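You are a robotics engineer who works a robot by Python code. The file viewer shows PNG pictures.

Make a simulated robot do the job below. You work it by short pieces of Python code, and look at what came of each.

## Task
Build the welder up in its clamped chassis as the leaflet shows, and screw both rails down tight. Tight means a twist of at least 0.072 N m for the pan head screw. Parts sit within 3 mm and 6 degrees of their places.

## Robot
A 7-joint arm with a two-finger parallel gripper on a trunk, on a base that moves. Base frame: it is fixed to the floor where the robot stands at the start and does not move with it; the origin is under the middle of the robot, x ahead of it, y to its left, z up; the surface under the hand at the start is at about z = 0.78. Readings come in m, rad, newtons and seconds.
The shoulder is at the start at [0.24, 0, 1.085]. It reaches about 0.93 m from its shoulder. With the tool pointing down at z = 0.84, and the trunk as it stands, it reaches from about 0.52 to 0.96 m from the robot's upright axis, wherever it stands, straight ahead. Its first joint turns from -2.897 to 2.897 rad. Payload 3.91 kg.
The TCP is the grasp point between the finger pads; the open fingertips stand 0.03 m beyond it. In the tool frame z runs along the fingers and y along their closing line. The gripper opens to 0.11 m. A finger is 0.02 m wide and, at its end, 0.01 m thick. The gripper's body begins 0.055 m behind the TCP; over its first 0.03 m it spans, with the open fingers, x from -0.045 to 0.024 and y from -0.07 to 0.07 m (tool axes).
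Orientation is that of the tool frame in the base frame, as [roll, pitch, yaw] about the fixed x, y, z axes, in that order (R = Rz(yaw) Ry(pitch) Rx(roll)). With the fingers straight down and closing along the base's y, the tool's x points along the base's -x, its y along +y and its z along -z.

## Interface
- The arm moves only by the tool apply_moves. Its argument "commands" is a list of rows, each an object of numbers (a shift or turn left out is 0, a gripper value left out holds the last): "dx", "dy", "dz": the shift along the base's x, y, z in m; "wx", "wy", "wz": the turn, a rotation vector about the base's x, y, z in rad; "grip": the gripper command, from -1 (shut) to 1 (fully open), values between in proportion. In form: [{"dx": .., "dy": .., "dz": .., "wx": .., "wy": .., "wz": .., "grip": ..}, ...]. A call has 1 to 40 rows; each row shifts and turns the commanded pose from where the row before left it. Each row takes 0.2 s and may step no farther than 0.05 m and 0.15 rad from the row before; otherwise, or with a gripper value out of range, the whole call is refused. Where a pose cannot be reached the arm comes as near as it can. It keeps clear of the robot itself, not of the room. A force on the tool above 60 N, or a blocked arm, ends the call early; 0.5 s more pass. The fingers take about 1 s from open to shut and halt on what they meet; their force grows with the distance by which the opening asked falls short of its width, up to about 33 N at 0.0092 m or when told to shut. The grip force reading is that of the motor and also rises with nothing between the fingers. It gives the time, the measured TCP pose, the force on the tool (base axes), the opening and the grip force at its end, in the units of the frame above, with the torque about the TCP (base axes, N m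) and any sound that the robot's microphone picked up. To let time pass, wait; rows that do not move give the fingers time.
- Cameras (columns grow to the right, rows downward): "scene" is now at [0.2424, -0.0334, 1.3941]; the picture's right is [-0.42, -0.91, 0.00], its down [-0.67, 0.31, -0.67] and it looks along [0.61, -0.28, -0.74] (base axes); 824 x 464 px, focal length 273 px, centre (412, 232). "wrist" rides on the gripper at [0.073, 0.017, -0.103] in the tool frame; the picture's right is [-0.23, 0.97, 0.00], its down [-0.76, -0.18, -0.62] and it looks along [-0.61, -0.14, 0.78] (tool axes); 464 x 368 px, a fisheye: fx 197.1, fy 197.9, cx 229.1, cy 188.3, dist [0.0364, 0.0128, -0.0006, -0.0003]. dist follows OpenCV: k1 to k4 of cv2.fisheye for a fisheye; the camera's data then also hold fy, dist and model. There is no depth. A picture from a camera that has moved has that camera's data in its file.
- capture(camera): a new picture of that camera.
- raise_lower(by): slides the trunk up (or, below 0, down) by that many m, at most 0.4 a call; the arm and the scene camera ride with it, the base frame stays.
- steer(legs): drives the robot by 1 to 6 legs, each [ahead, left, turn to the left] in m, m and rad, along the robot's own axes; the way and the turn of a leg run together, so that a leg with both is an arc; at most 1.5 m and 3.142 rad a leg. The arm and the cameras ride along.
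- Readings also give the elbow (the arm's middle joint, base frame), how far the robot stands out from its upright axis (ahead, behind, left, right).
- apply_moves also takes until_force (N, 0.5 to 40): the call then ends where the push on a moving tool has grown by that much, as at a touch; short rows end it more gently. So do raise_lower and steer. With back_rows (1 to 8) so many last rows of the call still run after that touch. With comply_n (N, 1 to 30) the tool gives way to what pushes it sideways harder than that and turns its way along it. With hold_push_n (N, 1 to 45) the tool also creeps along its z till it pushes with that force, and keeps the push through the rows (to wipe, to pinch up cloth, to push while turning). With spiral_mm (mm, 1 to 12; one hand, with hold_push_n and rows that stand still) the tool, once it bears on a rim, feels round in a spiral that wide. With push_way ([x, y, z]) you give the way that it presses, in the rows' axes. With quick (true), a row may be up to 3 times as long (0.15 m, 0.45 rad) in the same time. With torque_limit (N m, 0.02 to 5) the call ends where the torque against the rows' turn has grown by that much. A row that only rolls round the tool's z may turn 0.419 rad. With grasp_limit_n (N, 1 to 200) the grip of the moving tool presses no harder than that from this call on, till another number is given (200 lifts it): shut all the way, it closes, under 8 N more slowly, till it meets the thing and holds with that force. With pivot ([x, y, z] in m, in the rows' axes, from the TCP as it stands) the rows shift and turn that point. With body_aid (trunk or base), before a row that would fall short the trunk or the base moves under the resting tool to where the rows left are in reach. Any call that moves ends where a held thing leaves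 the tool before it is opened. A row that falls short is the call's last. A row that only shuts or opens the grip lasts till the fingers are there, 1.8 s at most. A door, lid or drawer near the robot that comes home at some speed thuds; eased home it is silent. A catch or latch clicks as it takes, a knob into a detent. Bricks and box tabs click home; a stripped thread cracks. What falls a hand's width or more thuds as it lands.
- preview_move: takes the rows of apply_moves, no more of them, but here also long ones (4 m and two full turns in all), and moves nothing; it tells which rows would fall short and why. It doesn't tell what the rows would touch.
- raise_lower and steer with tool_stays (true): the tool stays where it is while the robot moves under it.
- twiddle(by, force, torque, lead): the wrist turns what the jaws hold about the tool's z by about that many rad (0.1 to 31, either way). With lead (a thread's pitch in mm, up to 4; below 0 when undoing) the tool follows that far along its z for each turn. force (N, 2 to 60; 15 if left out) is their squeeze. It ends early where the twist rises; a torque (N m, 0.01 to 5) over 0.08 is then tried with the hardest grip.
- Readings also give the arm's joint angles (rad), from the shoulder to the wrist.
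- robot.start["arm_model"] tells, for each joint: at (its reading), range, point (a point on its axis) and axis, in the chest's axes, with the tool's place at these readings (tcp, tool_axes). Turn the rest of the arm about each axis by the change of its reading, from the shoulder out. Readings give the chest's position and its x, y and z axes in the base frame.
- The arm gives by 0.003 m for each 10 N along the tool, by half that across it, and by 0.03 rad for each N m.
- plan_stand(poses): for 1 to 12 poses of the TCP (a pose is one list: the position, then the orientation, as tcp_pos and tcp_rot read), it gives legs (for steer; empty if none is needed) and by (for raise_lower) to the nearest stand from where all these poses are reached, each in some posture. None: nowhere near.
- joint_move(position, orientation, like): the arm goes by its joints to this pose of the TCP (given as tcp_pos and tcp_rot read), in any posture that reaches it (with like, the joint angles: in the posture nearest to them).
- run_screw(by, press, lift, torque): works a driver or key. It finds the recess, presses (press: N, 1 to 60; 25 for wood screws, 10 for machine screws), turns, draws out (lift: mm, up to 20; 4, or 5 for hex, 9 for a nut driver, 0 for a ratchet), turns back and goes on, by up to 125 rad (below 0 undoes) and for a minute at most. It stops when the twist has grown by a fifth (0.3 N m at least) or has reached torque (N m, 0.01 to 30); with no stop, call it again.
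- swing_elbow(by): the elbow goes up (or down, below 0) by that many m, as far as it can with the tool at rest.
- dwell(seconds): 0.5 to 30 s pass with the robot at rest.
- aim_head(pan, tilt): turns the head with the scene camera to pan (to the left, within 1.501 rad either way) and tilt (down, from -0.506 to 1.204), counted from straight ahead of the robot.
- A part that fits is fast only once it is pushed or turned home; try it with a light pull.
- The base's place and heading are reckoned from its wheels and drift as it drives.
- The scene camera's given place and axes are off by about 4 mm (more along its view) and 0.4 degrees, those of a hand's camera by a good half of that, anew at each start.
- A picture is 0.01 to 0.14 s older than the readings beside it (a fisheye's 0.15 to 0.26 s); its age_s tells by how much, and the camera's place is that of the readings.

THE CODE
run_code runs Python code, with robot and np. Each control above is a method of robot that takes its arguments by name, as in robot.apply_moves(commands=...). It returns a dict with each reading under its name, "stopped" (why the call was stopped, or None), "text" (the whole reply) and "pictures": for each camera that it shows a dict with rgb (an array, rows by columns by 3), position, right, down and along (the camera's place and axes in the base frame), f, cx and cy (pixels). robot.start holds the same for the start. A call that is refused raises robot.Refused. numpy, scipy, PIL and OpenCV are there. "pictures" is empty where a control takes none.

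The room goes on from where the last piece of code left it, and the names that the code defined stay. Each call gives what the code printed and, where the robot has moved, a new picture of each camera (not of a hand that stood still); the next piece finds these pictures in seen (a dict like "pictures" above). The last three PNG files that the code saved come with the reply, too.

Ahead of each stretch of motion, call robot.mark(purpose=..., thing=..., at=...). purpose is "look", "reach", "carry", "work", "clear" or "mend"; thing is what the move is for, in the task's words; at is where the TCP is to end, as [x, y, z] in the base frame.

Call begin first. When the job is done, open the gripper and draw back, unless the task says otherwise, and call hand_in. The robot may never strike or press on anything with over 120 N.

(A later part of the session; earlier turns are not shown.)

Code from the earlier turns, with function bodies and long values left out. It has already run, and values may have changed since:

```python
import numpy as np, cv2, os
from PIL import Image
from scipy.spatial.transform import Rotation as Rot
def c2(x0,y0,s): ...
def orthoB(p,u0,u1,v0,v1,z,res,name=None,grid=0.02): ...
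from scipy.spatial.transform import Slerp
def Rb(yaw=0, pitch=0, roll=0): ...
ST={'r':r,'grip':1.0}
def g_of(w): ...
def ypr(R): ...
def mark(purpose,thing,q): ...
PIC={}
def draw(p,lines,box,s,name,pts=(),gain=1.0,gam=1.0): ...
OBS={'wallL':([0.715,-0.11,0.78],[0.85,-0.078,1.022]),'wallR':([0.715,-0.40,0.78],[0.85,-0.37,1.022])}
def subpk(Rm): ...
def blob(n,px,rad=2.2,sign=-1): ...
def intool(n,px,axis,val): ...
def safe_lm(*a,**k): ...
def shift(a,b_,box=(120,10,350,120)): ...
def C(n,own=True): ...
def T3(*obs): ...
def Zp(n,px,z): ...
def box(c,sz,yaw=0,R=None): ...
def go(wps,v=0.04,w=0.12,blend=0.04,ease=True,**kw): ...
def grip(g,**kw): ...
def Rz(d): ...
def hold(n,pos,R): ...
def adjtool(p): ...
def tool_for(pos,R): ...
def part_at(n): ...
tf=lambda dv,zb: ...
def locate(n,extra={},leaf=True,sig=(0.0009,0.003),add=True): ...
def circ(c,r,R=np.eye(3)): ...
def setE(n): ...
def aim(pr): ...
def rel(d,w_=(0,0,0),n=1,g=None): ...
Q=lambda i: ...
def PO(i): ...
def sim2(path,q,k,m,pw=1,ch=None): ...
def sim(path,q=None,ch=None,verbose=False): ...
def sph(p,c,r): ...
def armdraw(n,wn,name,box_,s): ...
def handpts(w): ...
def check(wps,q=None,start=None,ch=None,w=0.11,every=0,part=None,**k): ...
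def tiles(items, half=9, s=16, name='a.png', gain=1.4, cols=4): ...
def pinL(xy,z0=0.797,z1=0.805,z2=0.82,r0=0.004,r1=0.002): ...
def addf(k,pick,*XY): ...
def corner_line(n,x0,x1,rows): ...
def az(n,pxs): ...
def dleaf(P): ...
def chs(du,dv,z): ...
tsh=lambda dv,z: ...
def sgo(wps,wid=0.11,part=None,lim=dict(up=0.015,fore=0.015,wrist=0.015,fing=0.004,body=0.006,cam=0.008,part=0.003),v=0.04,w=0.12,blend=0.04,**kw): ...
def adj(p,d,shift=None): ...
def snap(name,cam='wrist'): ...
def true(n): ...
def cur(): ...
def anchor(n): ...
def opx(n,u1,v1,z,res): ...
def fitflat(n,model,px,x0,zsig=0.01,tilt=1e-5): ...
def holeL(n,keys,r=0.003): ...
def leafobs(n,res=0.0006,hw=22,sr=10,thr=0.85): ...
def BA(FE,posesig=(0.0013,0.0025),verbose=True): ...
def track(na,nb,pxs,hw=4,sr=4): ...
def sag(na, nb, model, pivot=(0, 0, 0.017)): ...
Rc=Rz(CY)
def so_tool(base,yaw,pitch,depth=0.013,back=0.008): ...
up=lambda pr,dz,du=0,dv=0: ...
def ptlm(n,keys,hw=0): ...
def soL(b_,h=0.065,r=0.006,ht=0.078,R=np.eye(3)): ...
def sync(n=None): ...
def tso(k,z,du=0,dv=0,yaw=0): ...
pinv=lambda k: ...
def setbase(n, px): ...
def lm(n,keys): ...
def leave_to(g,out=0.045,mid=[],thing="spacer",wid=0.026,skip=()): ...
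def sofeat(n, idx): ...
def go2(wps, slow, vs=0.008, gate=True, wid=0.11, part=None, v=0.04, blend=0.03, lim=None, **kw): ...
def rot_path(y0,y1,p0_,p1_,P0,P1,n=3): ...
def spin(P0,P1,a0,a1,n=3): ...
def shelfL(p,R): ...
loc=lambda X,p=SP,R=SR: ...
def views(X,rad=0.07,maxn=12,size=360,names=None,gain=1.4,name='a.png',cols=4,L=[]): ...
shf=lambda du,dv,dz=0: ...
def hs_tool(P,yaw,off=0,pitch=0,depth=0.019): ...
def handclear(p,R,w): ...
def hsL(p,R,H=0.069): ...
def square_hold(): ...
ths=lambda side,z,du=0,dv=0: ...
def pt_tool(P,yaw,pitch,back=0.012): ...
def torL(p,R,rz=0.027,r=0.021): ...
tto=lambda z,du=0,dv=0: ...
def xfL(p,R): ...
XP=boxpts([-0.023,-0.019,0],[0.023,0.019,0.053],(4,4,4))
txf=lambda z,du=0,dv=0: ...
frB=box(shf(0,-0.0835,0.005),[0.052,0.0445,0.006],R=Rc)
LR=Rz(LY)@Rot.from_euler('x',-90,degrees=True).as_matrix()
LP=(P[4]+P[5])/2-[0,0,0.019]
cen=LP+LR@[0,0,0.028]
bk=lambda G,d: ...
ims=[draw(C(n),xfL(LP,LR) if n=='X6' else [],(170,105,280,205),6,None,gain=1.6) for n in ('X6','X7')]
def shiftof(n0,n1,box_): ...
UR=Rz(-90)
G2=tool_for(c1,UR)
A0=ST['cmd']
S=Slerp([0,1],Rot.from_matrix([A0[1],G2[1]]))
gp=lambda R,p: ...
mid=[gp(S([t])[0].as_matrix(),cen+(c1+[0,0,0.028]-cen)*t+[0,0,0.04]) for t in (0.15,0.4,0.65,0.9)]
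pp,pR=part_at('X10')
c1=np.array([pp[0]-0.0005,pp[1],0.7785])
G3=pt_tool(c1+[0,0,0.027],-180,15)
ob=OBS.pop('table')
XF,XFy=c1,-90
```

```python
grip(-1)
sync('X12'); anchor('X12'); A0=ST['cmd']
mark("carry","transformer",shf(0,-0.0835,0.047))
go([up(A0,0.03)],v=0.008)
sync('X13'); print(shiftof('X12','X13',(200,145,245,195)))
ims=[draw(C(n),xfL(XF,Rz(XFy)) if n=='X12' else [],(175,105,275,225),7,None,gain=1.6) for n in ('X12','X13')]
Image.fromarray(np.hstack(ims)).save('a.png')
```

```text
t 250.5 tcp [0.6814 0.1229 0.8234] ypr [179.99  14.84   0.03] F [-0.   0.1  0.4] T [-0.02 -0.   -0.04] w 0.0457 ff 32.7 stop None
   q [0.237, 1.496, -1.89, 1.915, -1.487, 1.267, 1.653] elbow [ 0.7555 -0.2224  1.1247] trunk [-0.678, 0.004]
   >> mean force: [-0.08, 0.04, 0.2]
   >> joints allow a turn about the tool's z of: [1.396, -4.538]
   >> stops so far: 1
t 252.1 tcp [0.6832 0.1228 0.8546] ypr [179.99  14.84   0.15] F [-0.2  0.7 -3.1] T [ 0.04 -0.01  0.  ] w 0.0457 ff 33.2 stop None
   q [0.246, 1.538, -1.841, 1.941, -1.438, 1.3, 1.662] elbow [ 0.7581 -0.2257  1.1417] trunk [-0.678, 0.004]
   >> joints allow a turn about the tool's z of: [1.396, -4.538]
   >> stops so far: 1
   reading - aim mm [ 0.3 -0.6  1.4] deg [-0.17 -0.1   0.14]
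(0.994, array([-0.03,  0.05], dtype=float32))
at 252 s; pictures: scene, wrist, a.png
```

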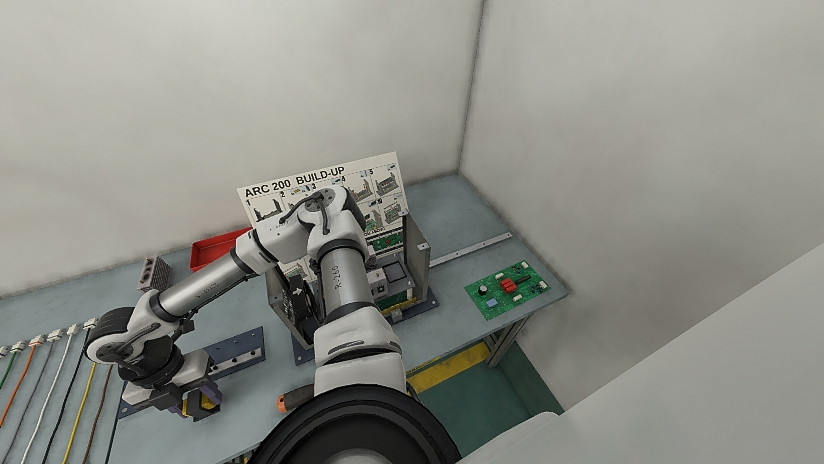

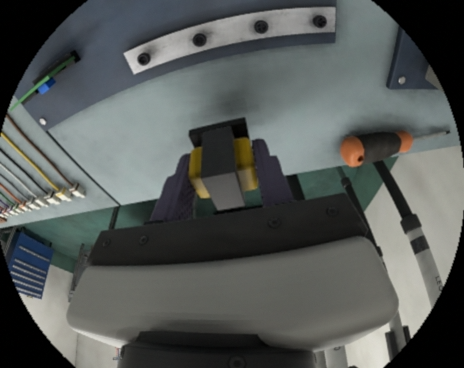

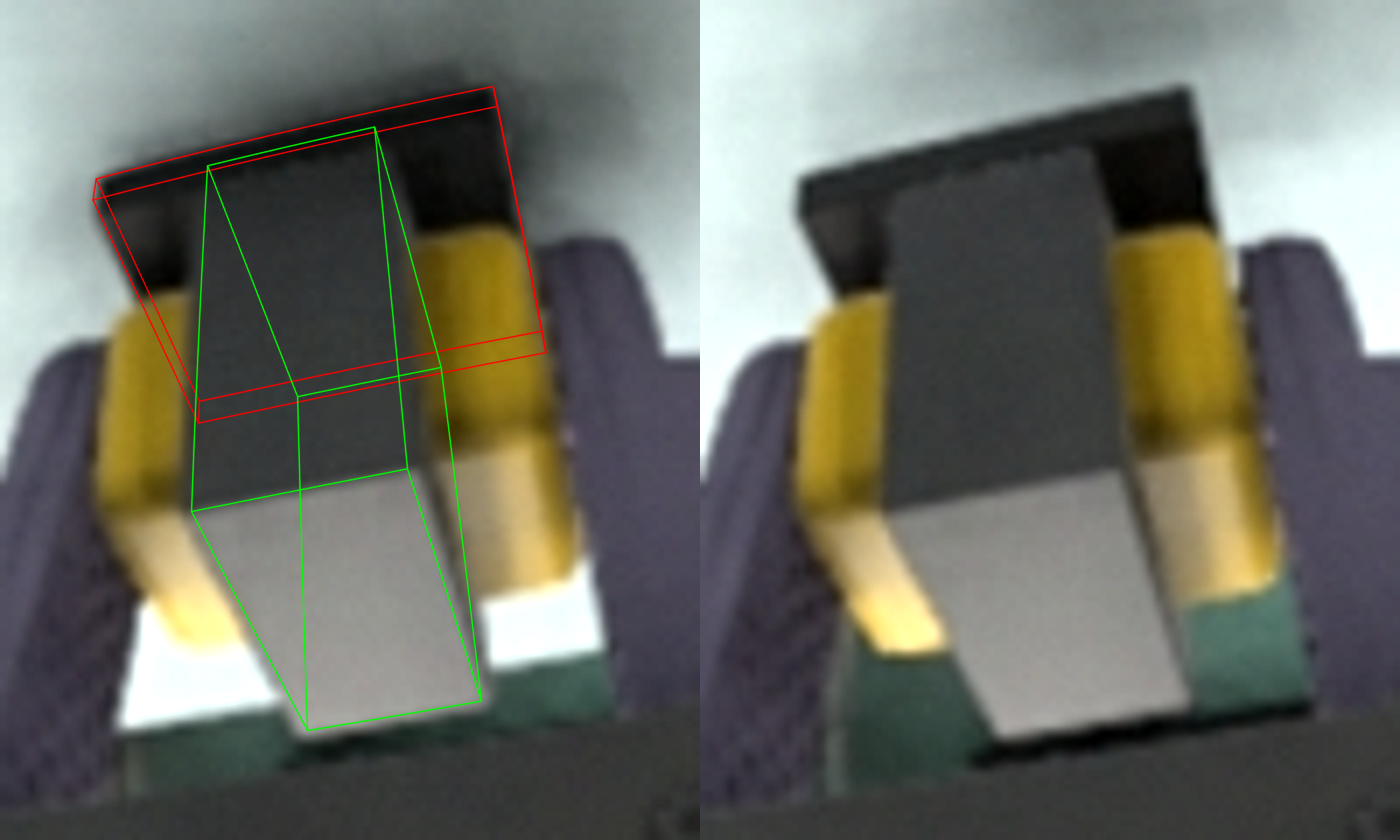

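```python
c=c2(175,105,7)
XM2=[[-0.023,0.019,0],[0.023,0.019,0],[0.0107,-0.019,0.053],[-0.0107,-0.019,0.053],[0.0107,0.019,0.053],[-0.0107,0.019,0.053]]
xp,xR=fitflat('X12',XM2,[c(99,178),c(490,86),c(489,706),c(298,741),c(418,467),c(184,513)],[*XF,XFy],zsig=0.0005)
hold('X12',xp,xR); square_hold(); print(ST['held'][0])
way=[tool_for([0.69,0.11,0.97],Rz(-70)),tool_for([0.71,0.03,1.065],Rz(-45)),tool_for([0.76,-0.13,1.065],Rz(-15)),txf(1.0,dv=0.025),txf(0.97,dv=0.0),txf(0.93)]
go2(way,[txf(0.903)],vs=0.008,wid=0.046,part=XP,blend=0.025,v=0.03)
sync('X14'); locate('X14',{},add=False); pp,pR=part_at('X14'); print(pp,ypr(pR),shf(0,-0.0835)); print(shiftof('X13','X14',(200,145,245,195)))
frB=box(shf(0,-0.0835,0.005),[0.052,0.0445,0.006],R=Rc)
draw(C('X14'),xfL(pp,pR)+[(L,(0,128,255)) for L in frB],(150,60,310,220),8,'a.png',gain=2)
```

```text
X12 pose [0.6784 0.1235 0.7788] yaw -90.19 tilt [-0.  0.] res [-0.44  0.24  0.54  0.32  0.42 -0.6  -0.32 -0.92  0.59  0.27 -0.81  0.48]
squared by deg [ 0.01  0.   -0.09]
[ 0.0072 -0.0001  0.0441]
rows 27 min {'up': 0.116, 'fore': 0.041, 'wrist': 0.116, 'fing': 0.015, 'body': 0.014, 'cam': 0.049, 'part': 0.015} maxerr 0.0000 qend [ 1.35  1.72 -1.7   2.18 -1.69  1.57 -0.71] el [ 0.516 -0.514  1.213]
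t 258.4 tcp [ 0.7784 -0.3272  0.9481] ypr [-90.63  14.9    0.21] F [-0.7 -0.3 -2.6] T [-0.    0.04  0.01] w 0.0457 ff 33.4 stop None
   q [1.351, 1.71, -1.689, 2.187, -1.698, 1.588, -0.71] elbow [ 0.515  -0.5158  1.211 ] trunk [-0.678, 0.004]
   >> joints allow a turn about the tool's z of: [3.84, -2.269]
   >> stops so far: 1
   reading - aim mm [-1.   1.3  0.7]
X14 leaf 17 rms 0.08 {}
   tool [ 0.7794 -0.3285  0.9496] [-90.72  15.03   0.34] corr mm [-1.6 -0.4  0.6] deg [-0.11 -0.21 -0.16] ('true-aim mm', array([0. , 0. , 2.1]), array([-0.1 , -0.33, -0.18]))
[ 0.7795 -0.333   0.9051] [ 179.37     -0.3274 -179.9057] [ 0.7792 -0.3329  0.8818]
Traceback (most recent call last):
  File "code150", line 7, in <module>
    sync('X14'); locate('X14',{},add=False); pp,pR=part_at('X14'); print(pp,ypr(pR),shf(0,-0.0835)); print(shiftof('X13','X14',(200,145,245,195)))
                                                                                                           ~~~~~~~^^^^^^^^^^^^^^^^^^^^^^^^^^^^^^^
  File "code146", line 6, in shiftof
    W=np.eye(2,3,dtype=np.float32); cc,W=cv2.findTransformECC(g(n0),g(n1),W,cv2.MOTION_TRANSLATION,(3,100,1e-5),None,3); return round(cc,3),np.round(W[:,2],2)
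                                         ~~~~~~~~~~~~~~~~~~~~^^^^^^^^^^^^^^^^^^^^^^^^^^^^^^^^^^^^^^^^^^^^^^^^^^^^^^^^^^
cv2.error: OpenCV(4.12.0) /io/opencv/modules/video/src/ecc.cpp:574: error: (-7:Iterations do not converge) NaN encountered. in function 'findTransformECC'
at 258 s; pictures: scene, wrist
```

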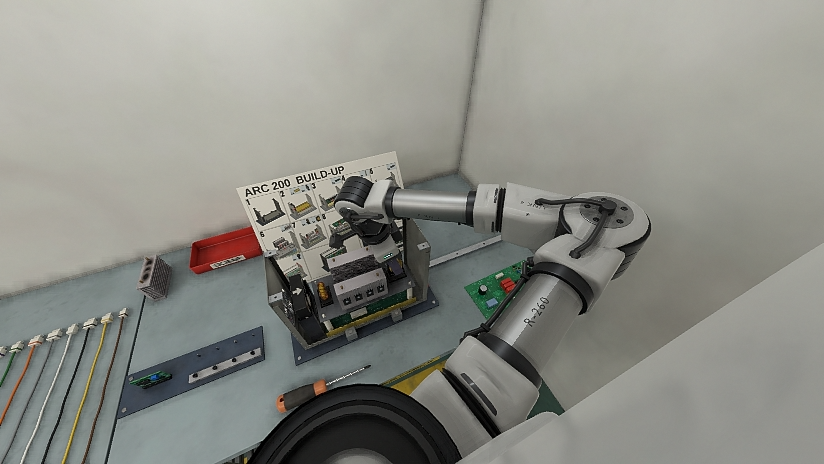

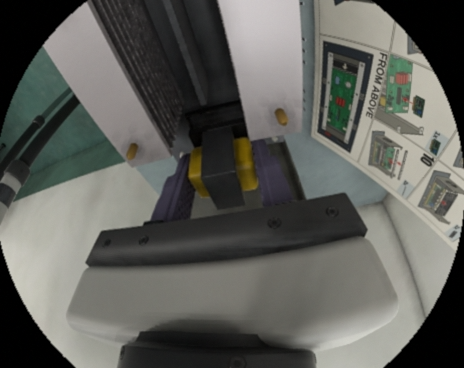

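```python
frB=box(shf(0,-0.0835,0.005),[0.052,0.0445,0.006],R=Rc)
a=draw(C('X14'),xfL(pp,pR)+[(L,(0,128,255)) for L in frB],(170,85,275,215),7,None,gain=2.6)
b=draw(C('X14'),[],(170,85,275,215),7,None,gain=3.2)
Image.fromarray(np.hstack([a,b])).save('a.png')
```

```text
at 258 s; pictures: a.png
```

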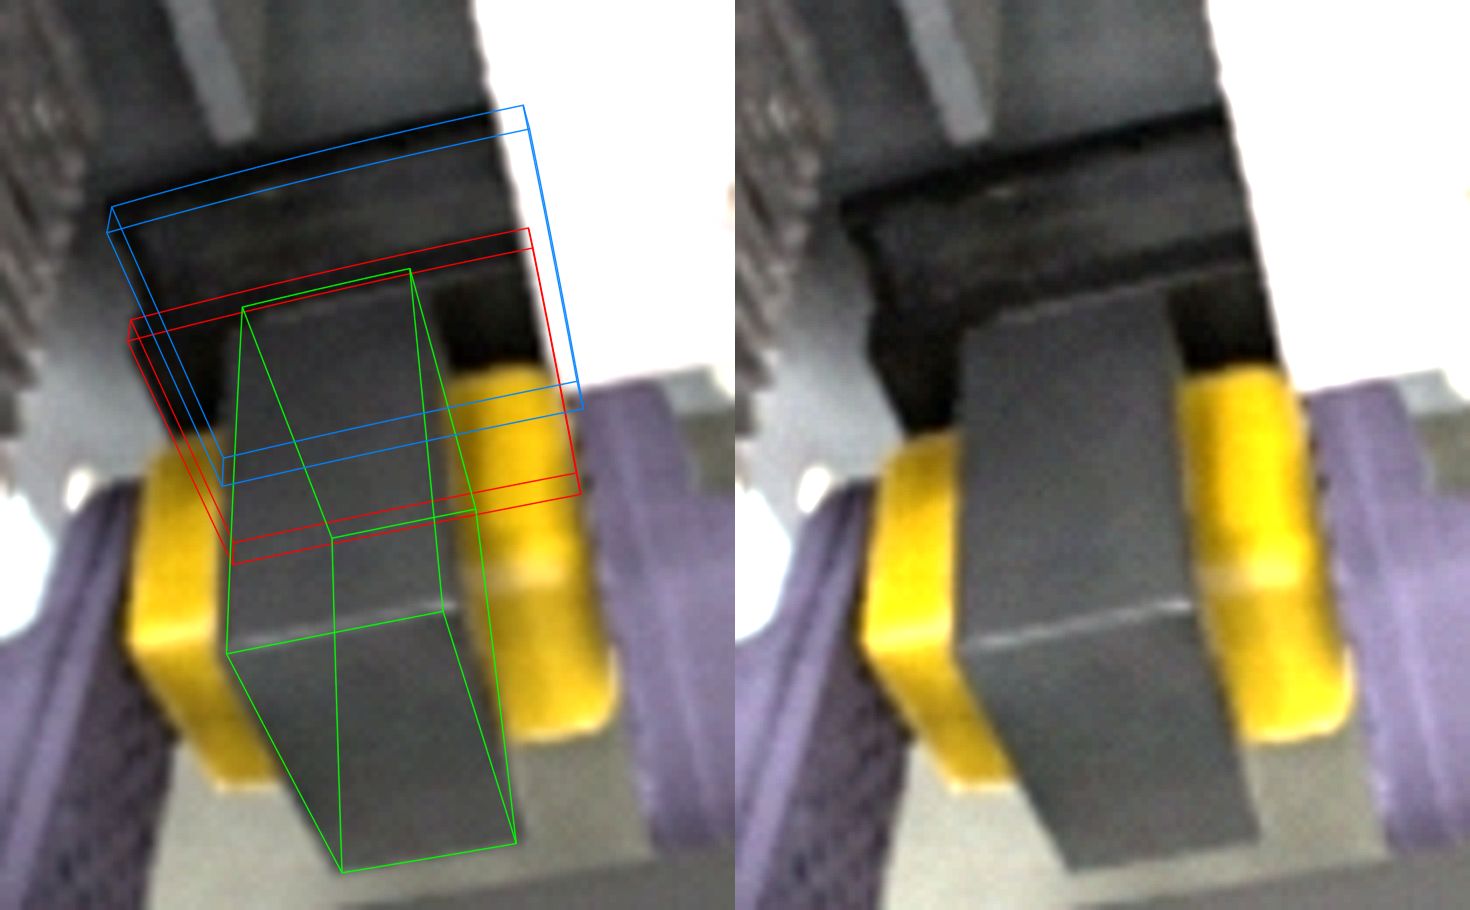

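```python
anchor('X14')
r=go([txf(0.896,dv=0.0003),txf(0.877,dv=0.0003)],v=0.003,blend=0.0005,ease=False,until_force=7); ST['cmd']=None
sync('X15'); locate('X15',{},add=False); pp,pR=part_at('X15'); print(pp,ypr(pR),shf(0,-0.0835))
a=draw(C('X15'),xfL(pp,pR)+[(L,(0,128,255)) for L in frB],(170,85,275,215),7,None,gain=2.6)
b=draw(C('X15'),[],(170,85,275,215),7,None,gain=3.2)
Image.fromarray(np.hstack([a,b])).save('a.png')
```

```text
t 260.7 tcp [ 0.7797 -0.3282  0.9301] ypr [-90.29  14.67  -0.32] F [ 0.3  0.  -1.9] T [-0.04 -0.01  0.  ] w 0.0457 ff 32.9 stop stopped in row 9: the force on the tool changed by as much as was asked; the commanded pose now lies on the row's line, as far along as the tool got
   q [1.339, 1.689, -1.731, 2.175, -1.728, 1.569, -0.707] elbow [ 0.5207 -0.5133  1.2   ] trunk [-0.678, 0.005]
   >> joints allow a turn about the tool's z of: [3.84, -2.269]
   >> stops so far: 1
   >> stopped in row 9: the force on the tool changed by as much as was asked; the commanded pose now lies on the row's line, as far along as the tool got
X15 leaf 15 rms 0.08 {}
   tool [ 0.78   -0.3284  0.9292] [-90.42  14.62  -0.3 ] corr mm [-1.1  0.5 -1.8] deg [ 0.14 -0.03 -0.03] 
[ 0.7797 -0.3326  0.8847] [179.5034   0.2947 179.6855] [ 0.7792 -0.3329  0.8818]
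at 261 s; pictures: scene, wrist, a.png
```

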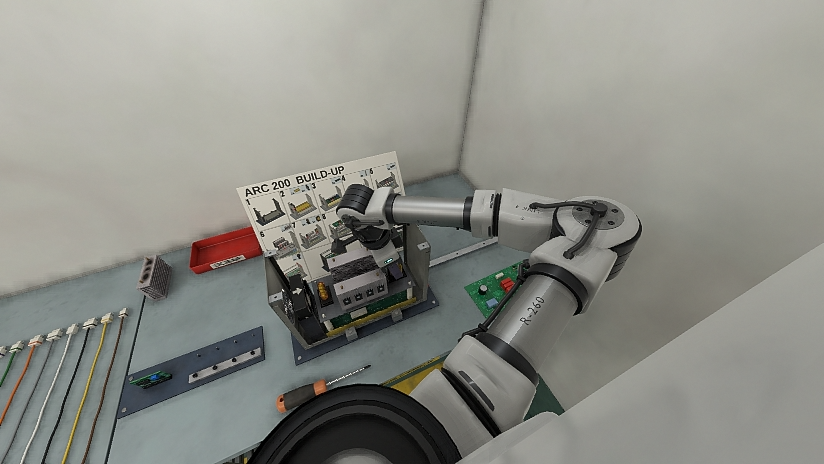

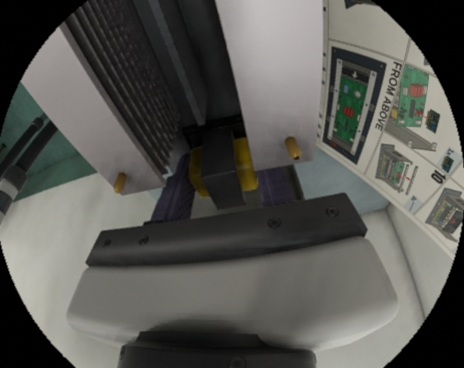

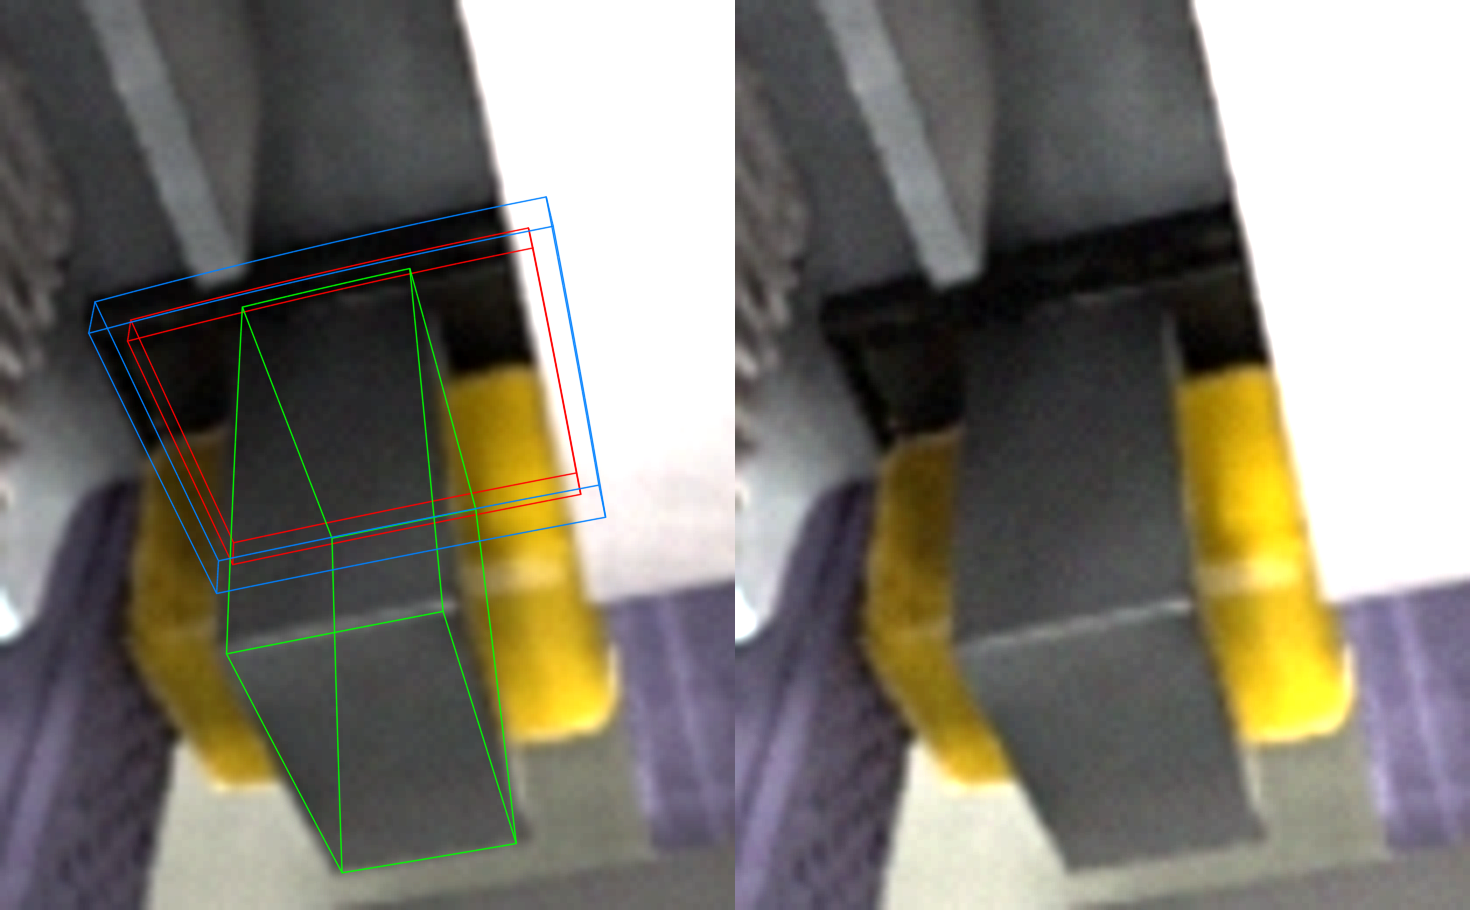

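```python
OBS['trafo']=([0.756,-0.352,0.88],[0.803,-0.313,0.939])
pkC=views([0.665,-0.63,0.79],rad=0.045,size=360,cols=4,maxn=8,name='a.png',names=['T1','T2','E1','E2','B1','B2','B4','S9','S5'])
Image.fromarray(orthoB(C('T1'),0.59,0.74,-0.76,-0.50,0.7805,0.0002,None,0.02)).save('b.png')
```

```text
at 261 s; pictures: a.png, b.png
```

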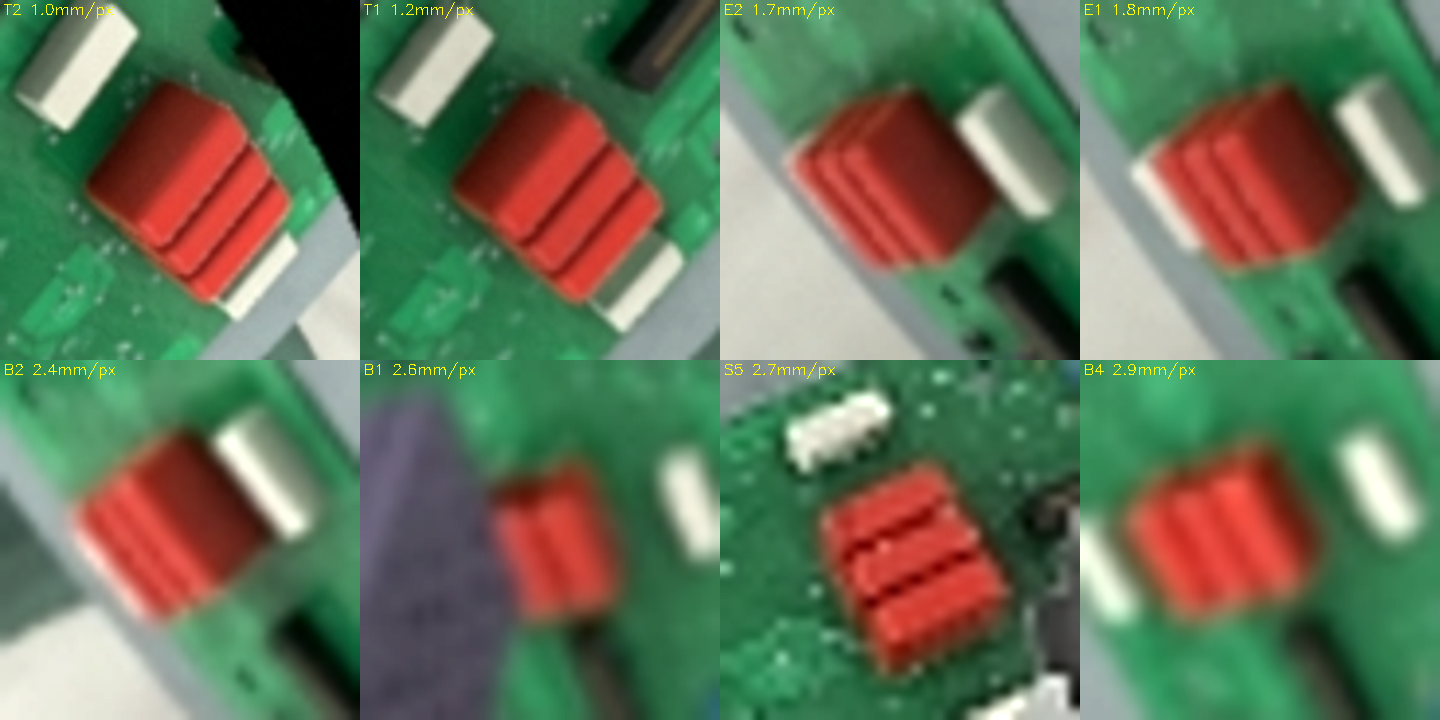

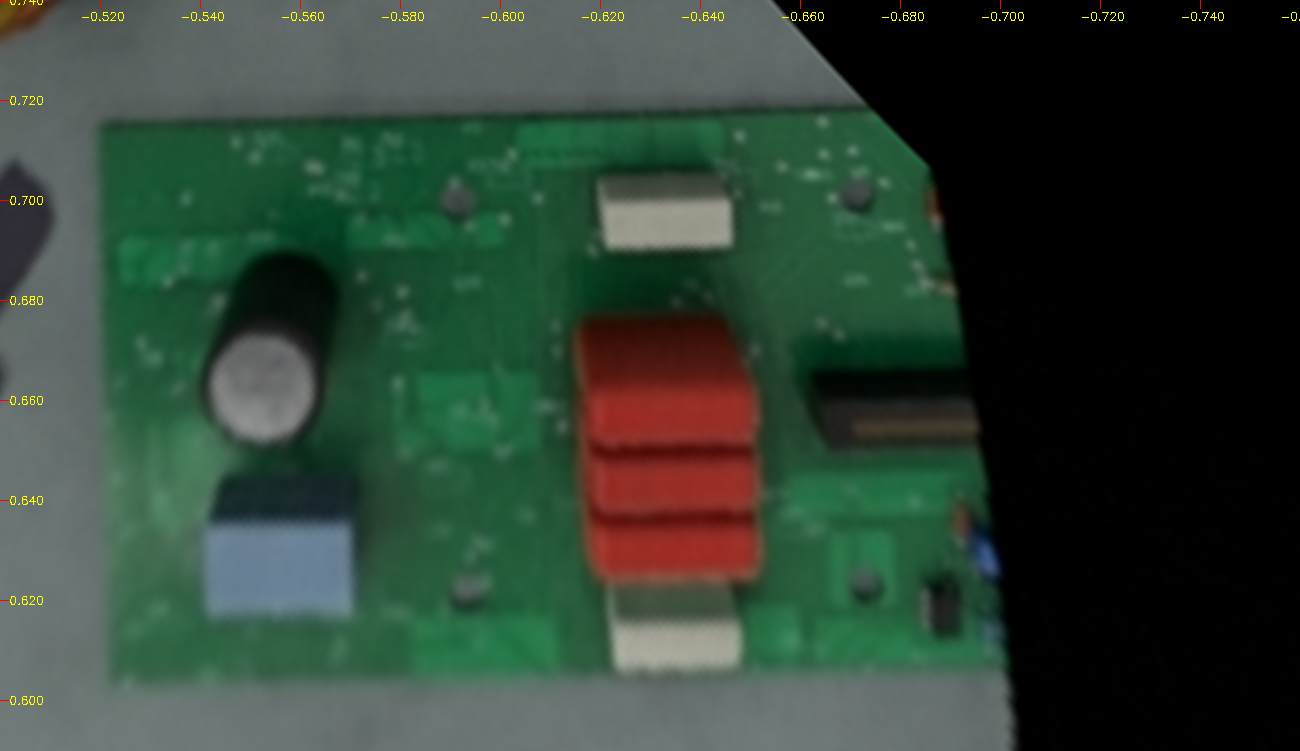

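```python
CB,CBy=np.array([0.6616,-0.632,0.7803]),1.2
pk=views([0.66,-0.63,0.78],rad=0.13,size=480,cols=3,maxn=6,name='c.png',names=['E3','E2','E1','D10','B3','D9'])
print('right corners',Zp(*pk(1404,400),0.7803),Zp(*pk(1252,408),0.7803))
print('red top',T3(pkC(160,246),pkC(524,242),pkC(848,148),pkC(1228,132)))
anchor('X15'); A0=ST['cmd']
G=pt_tool(CB+[0,0,0.005],-90+CBy,0,back=0.0)
way=[up(A0,0.055,0,0.004),(np.array([0.765,-0.315,1.09]),Rb(-90,10),g_of(0.048)),(np.array([0.71,-0.48,1.09]),Rb(-89,4)),(np.array([0.668,-0.615,0.96]),Rb(-89,0)),up(G,0.07)]
mark("clear","transformer",A0[0]+[0,0,0.055])
grip(g_of(0.058))
mark("reach","control board",G[0])
ob=OBS.pop('trafo')
try: go2(way,[up(G,0.04)],vs=0.01,wid=0.058,blend=0.03)
finally: OBS['trafo']=ob
sync('C1')
CH=[np.array([a_*0.0392,b_*0.04,0]) for a_ in (1,-1) for b_ in (1,-1)]
def cbL(p,R):
    return [circ(p+R@h,0.003,R) for h in CH]+[[p+R@np.array([a_*0.056,b_*0.111,0]) for a_,b_ in ((1,1),(1,-1),(-1,-1),(-1,1),(1,1))]]+[(L,(0,255,255)) for L in box(p+R@[0,0,0.0125],[0.033,0.03,0.025],R=R)]
draw(C('C1'),cbL(CB,Rz(CBy)),(90,0,378,216),5,'a.png',gain=1.3)
```

```text
right corners [ 0.7238 -0.7367  0.7803] [ 0.6034 -0.7391  0.7803]
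[ 0.6603 -0.6167  0.7912] [[-0.08, -0.21], [-0.95, 0.32], [1.26, -0.64], [-1.24, 1.2]]
red top [ 0.6603 -0.6167  0.7912]
t 261.5 tcp [ 0.7792 -0.3281  0.9301] ypr [-90.52  14.84  -0.26] F [-0.4 -1.3 -0.1] T [ 0.   -0.02 -0.05] w 0.058 ff 0.1 stop None
   q [1.34, 1.691, -1.733, 2.176, -1.73, 1.567, -0.707] elbow [ 0.5203 -0.5136  1.2   ] trunk [-0.678, 0.005]
   >> mean force: [0.13, -0.02, -0.96]
   >> joints allow a turn about the tool's z of: [3.84, -2.269]
   >> stops so far: 1
rows 18 min {'up': 0.21, 'fore': 0.098, 'wrist': 0.114, 'fing': 0.012, 'body': 0.016, 'cam': 0.039} maxerr 0.0000 qend [ 1.91  1.46 -1.73  1.67 -1.7   1.42 -1.8 ] el [ 0.321 -0.525  1.117]
t 266.1 tcp [ 0.6627 -0.6319  0.8531] ypr [-88.85   0.29   0.03] F [ 0.7 -0.1  0. ] T [ 0.   -0.04 -0.02] w 0.048 ff 0.0 stop None
   q [1.901, 1.45, -1.717, 1.669, -1.709, 1.436, -1.792] elbow [ 0.3242 -0.5267  1.1142] trunk [-0.678, 0.005]
   >> joints allow a turn about the tool's z of: [5.061, -1.222]
   >> stops so far: 1
   reading - aim mm [ 1.1  0.1 -2.2]
at 266 s; pictures: scene, wrist, c.png, a.png
```

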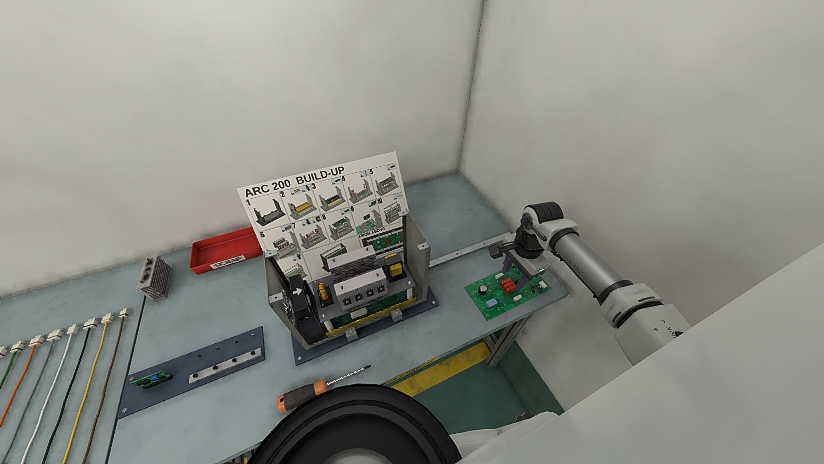

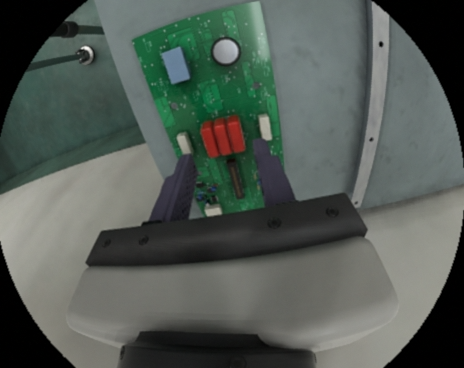

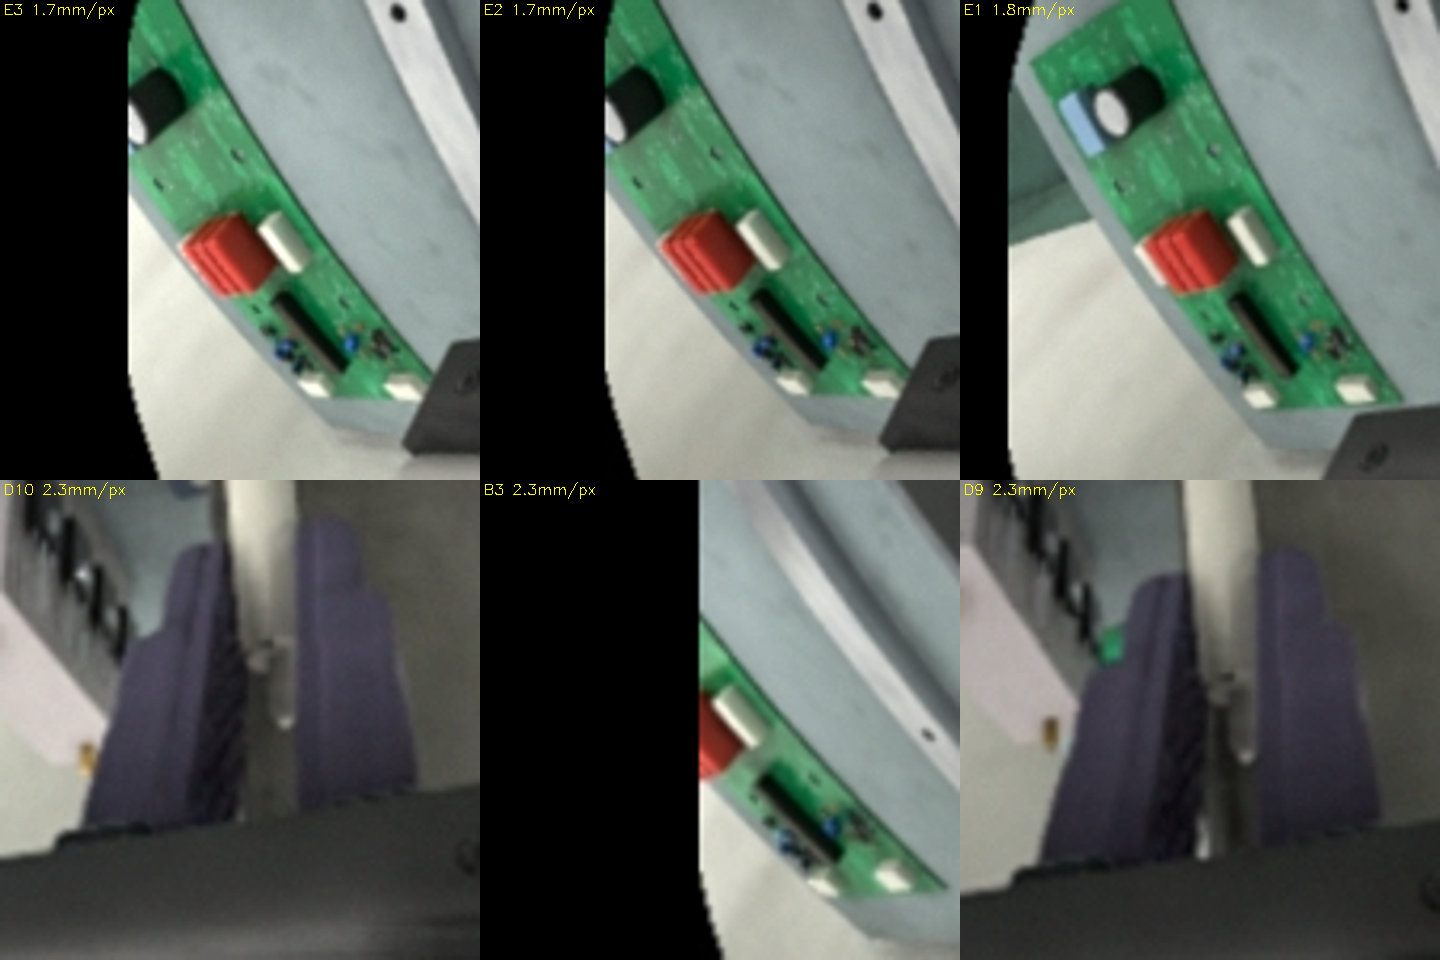

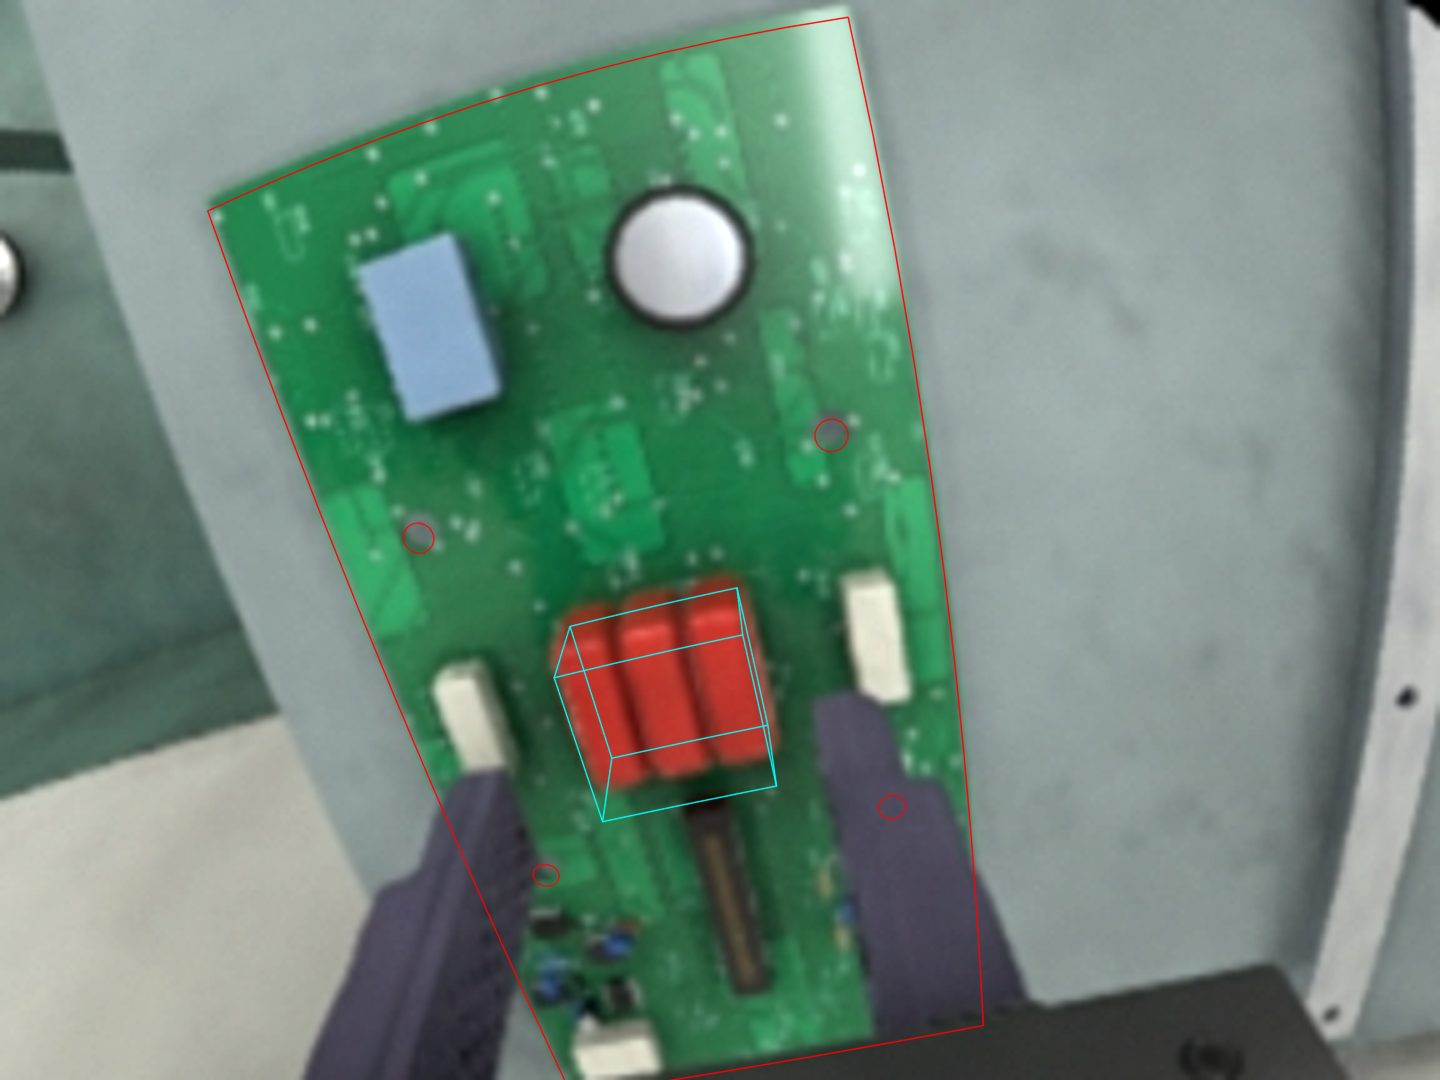

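```python
c=c2(90,0,5)
cp,cR=fitflat('C1',[CH[2],CH[0],CH[3]],[c(422,531),c(832,430),c(546,870)],[*CB,CBy],zsig=0.001)
print('corners',[np.round(cR.T@(Zp('C1',c(*p),cp[2])-cp),4).tolist() for p in ((207,201),(850,6))])
CB=cp; CBy=np.degrees(np.arctan2(cR[1,0],cR[0,0]))
def cbL(p,R,h=0.018):
    return [circ(p+R@h_,0.003,R) for h_ in CH]+[[p+R@np.array([a_*0.056,b_*0.111,0]) for a_,b_ in ((1,1),(1,-1),(-1,-1),(-1,1),(1,1))]]+[(L,(0,255,255)) for L in box(p+R@[0,0,h/2],[0.034,0.03,h],R=R)]
_=views(CB+[0,0,0.01],rad=0.04,size=480,cols=3,maxn=6,name='a.png',names=['C1','T1','T2','E1','E2','B2'],L=cbL(CB,cR))
```

```text
C1 pose [ 0.662  -0.6311  0.7794] yaw 1.02 tilt [-0.  0.] res [-0.28  0.08  0.2   0.05  0.08 -0.13]
corners [[-0.0567, 0.1119, 0.0], [0.0561, 0.1124, 0.0]]
at 266 s; pictures: a.png
```

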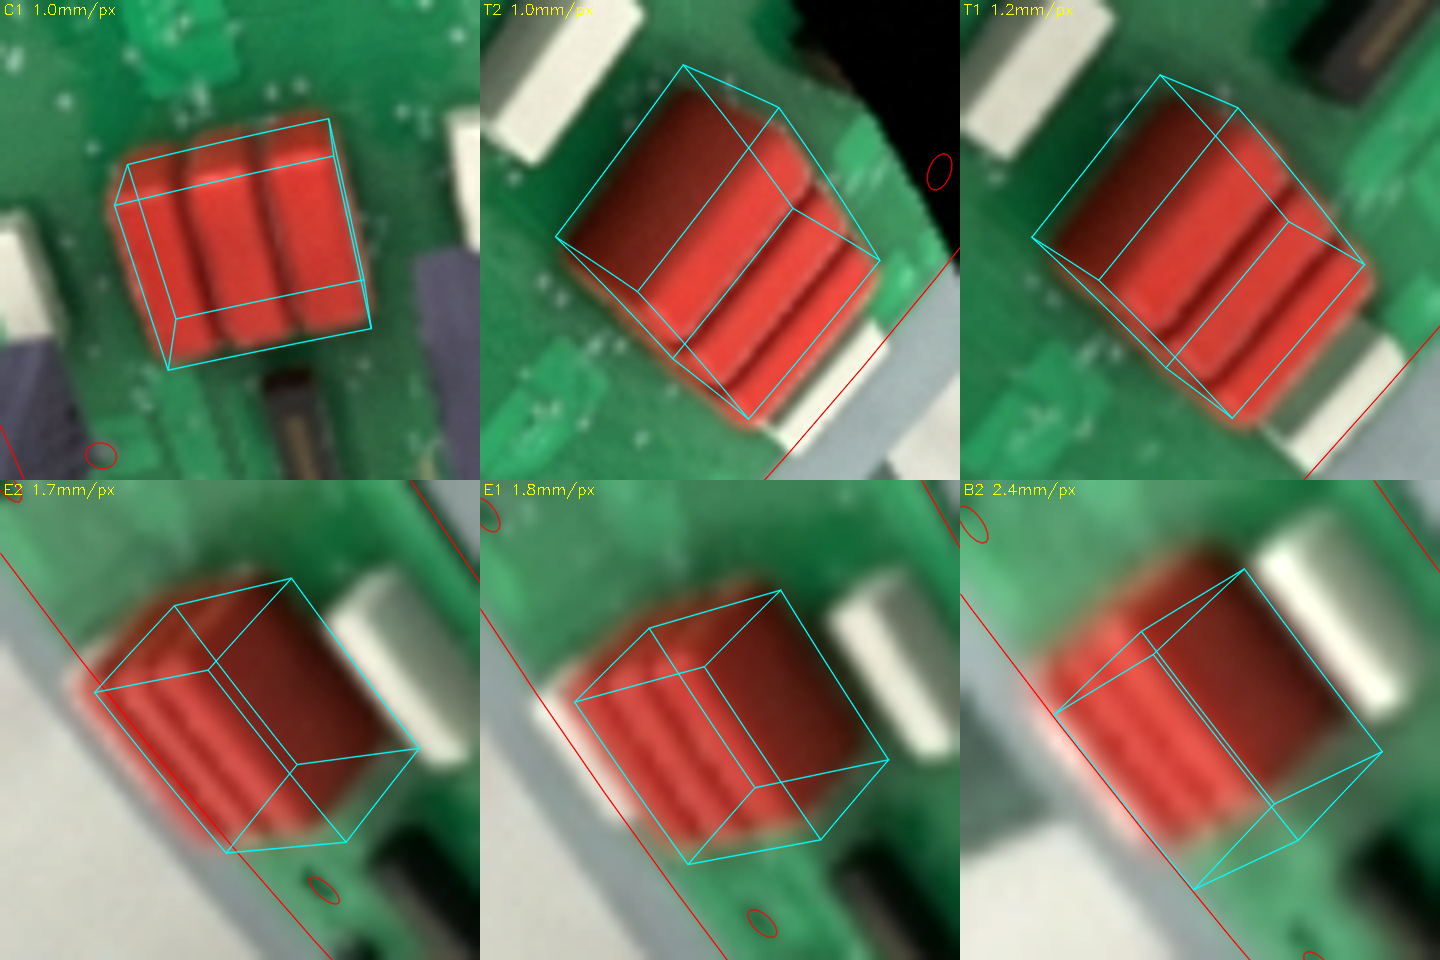

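```python
print([np.round(cR.T@(Zp('C1',c(*p),cp[2]+0.009)-cp),4).tolist() for p in ((843,582),(886,573),(910,696),(433,684),(468,674))])
G=pt_tool(CB+cR@[0,0.002,0.0045],-90+CBy,0,back=0.0); anchor('C1')
go([(*up(G,0.024),g_of(0.043))],v=0.008,blend=0.003)
r=go([G],v=0.005,ease=False,until_force=5)
sync('C2')
draw(C('C2'),cbL(CB,cR,0.02),(110,40,350,230),6,'a.png',gain=1.3)
```

```text
[[0.0354, 0.014, 0.009], [0.0434, 0.0142, 0.009], [0.0447, -0.0113, 0.009], [-0.0445, 0.0125, 0.009], [-0.037, 0.0126, 0.009]]
t 267.4 tcp [ 0.6597 -0.6282  0.8374] ypr [-88.85   0.29   0.03] F [ 0.6 -1.  -0.4] T [ 0.   -0.02  0.  ] w 0.0427 ff 0.0 stop None
   q [1.906, 1.431, -1.744, 1.672, -1.733, 1.414, -1.785] elbow [ 0.3177 -0.5259  1.1068] trunk [-0.678, 0.005]
   >> joints allow a turn about the tool's z of: [5.061, -1.222]
   >> stops so far: 1
   reading - aim mm [-2.3  1.  -0.5] deg [-0.29 -0.04  0.13]
t 268.9 tcp [ 0.6606 -0.6279  0.8141] ypr [-88.85   0.29   0.03] F [ 0.4 -0.2  0.2] T [-0.03 -0.02 -0.04] w 0.0427 ff 0.1 stop None
   q [1.895, 1.403, -1.778, 1.646, -1.761, 1.379, -1.792] elbow [ 0.3197 -0.5227  1.0924] trunk [-0.678, 0.005]
   >> joints allow a turn about the tool's z of: [5.236, -1.222]
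   >> stops so far: 1
   reading - aim mm [-1.3  1.3  0.2] deg [-0.29 -0.04  0.13]
at 269 s; pictures: scene, wrist, a.png
```

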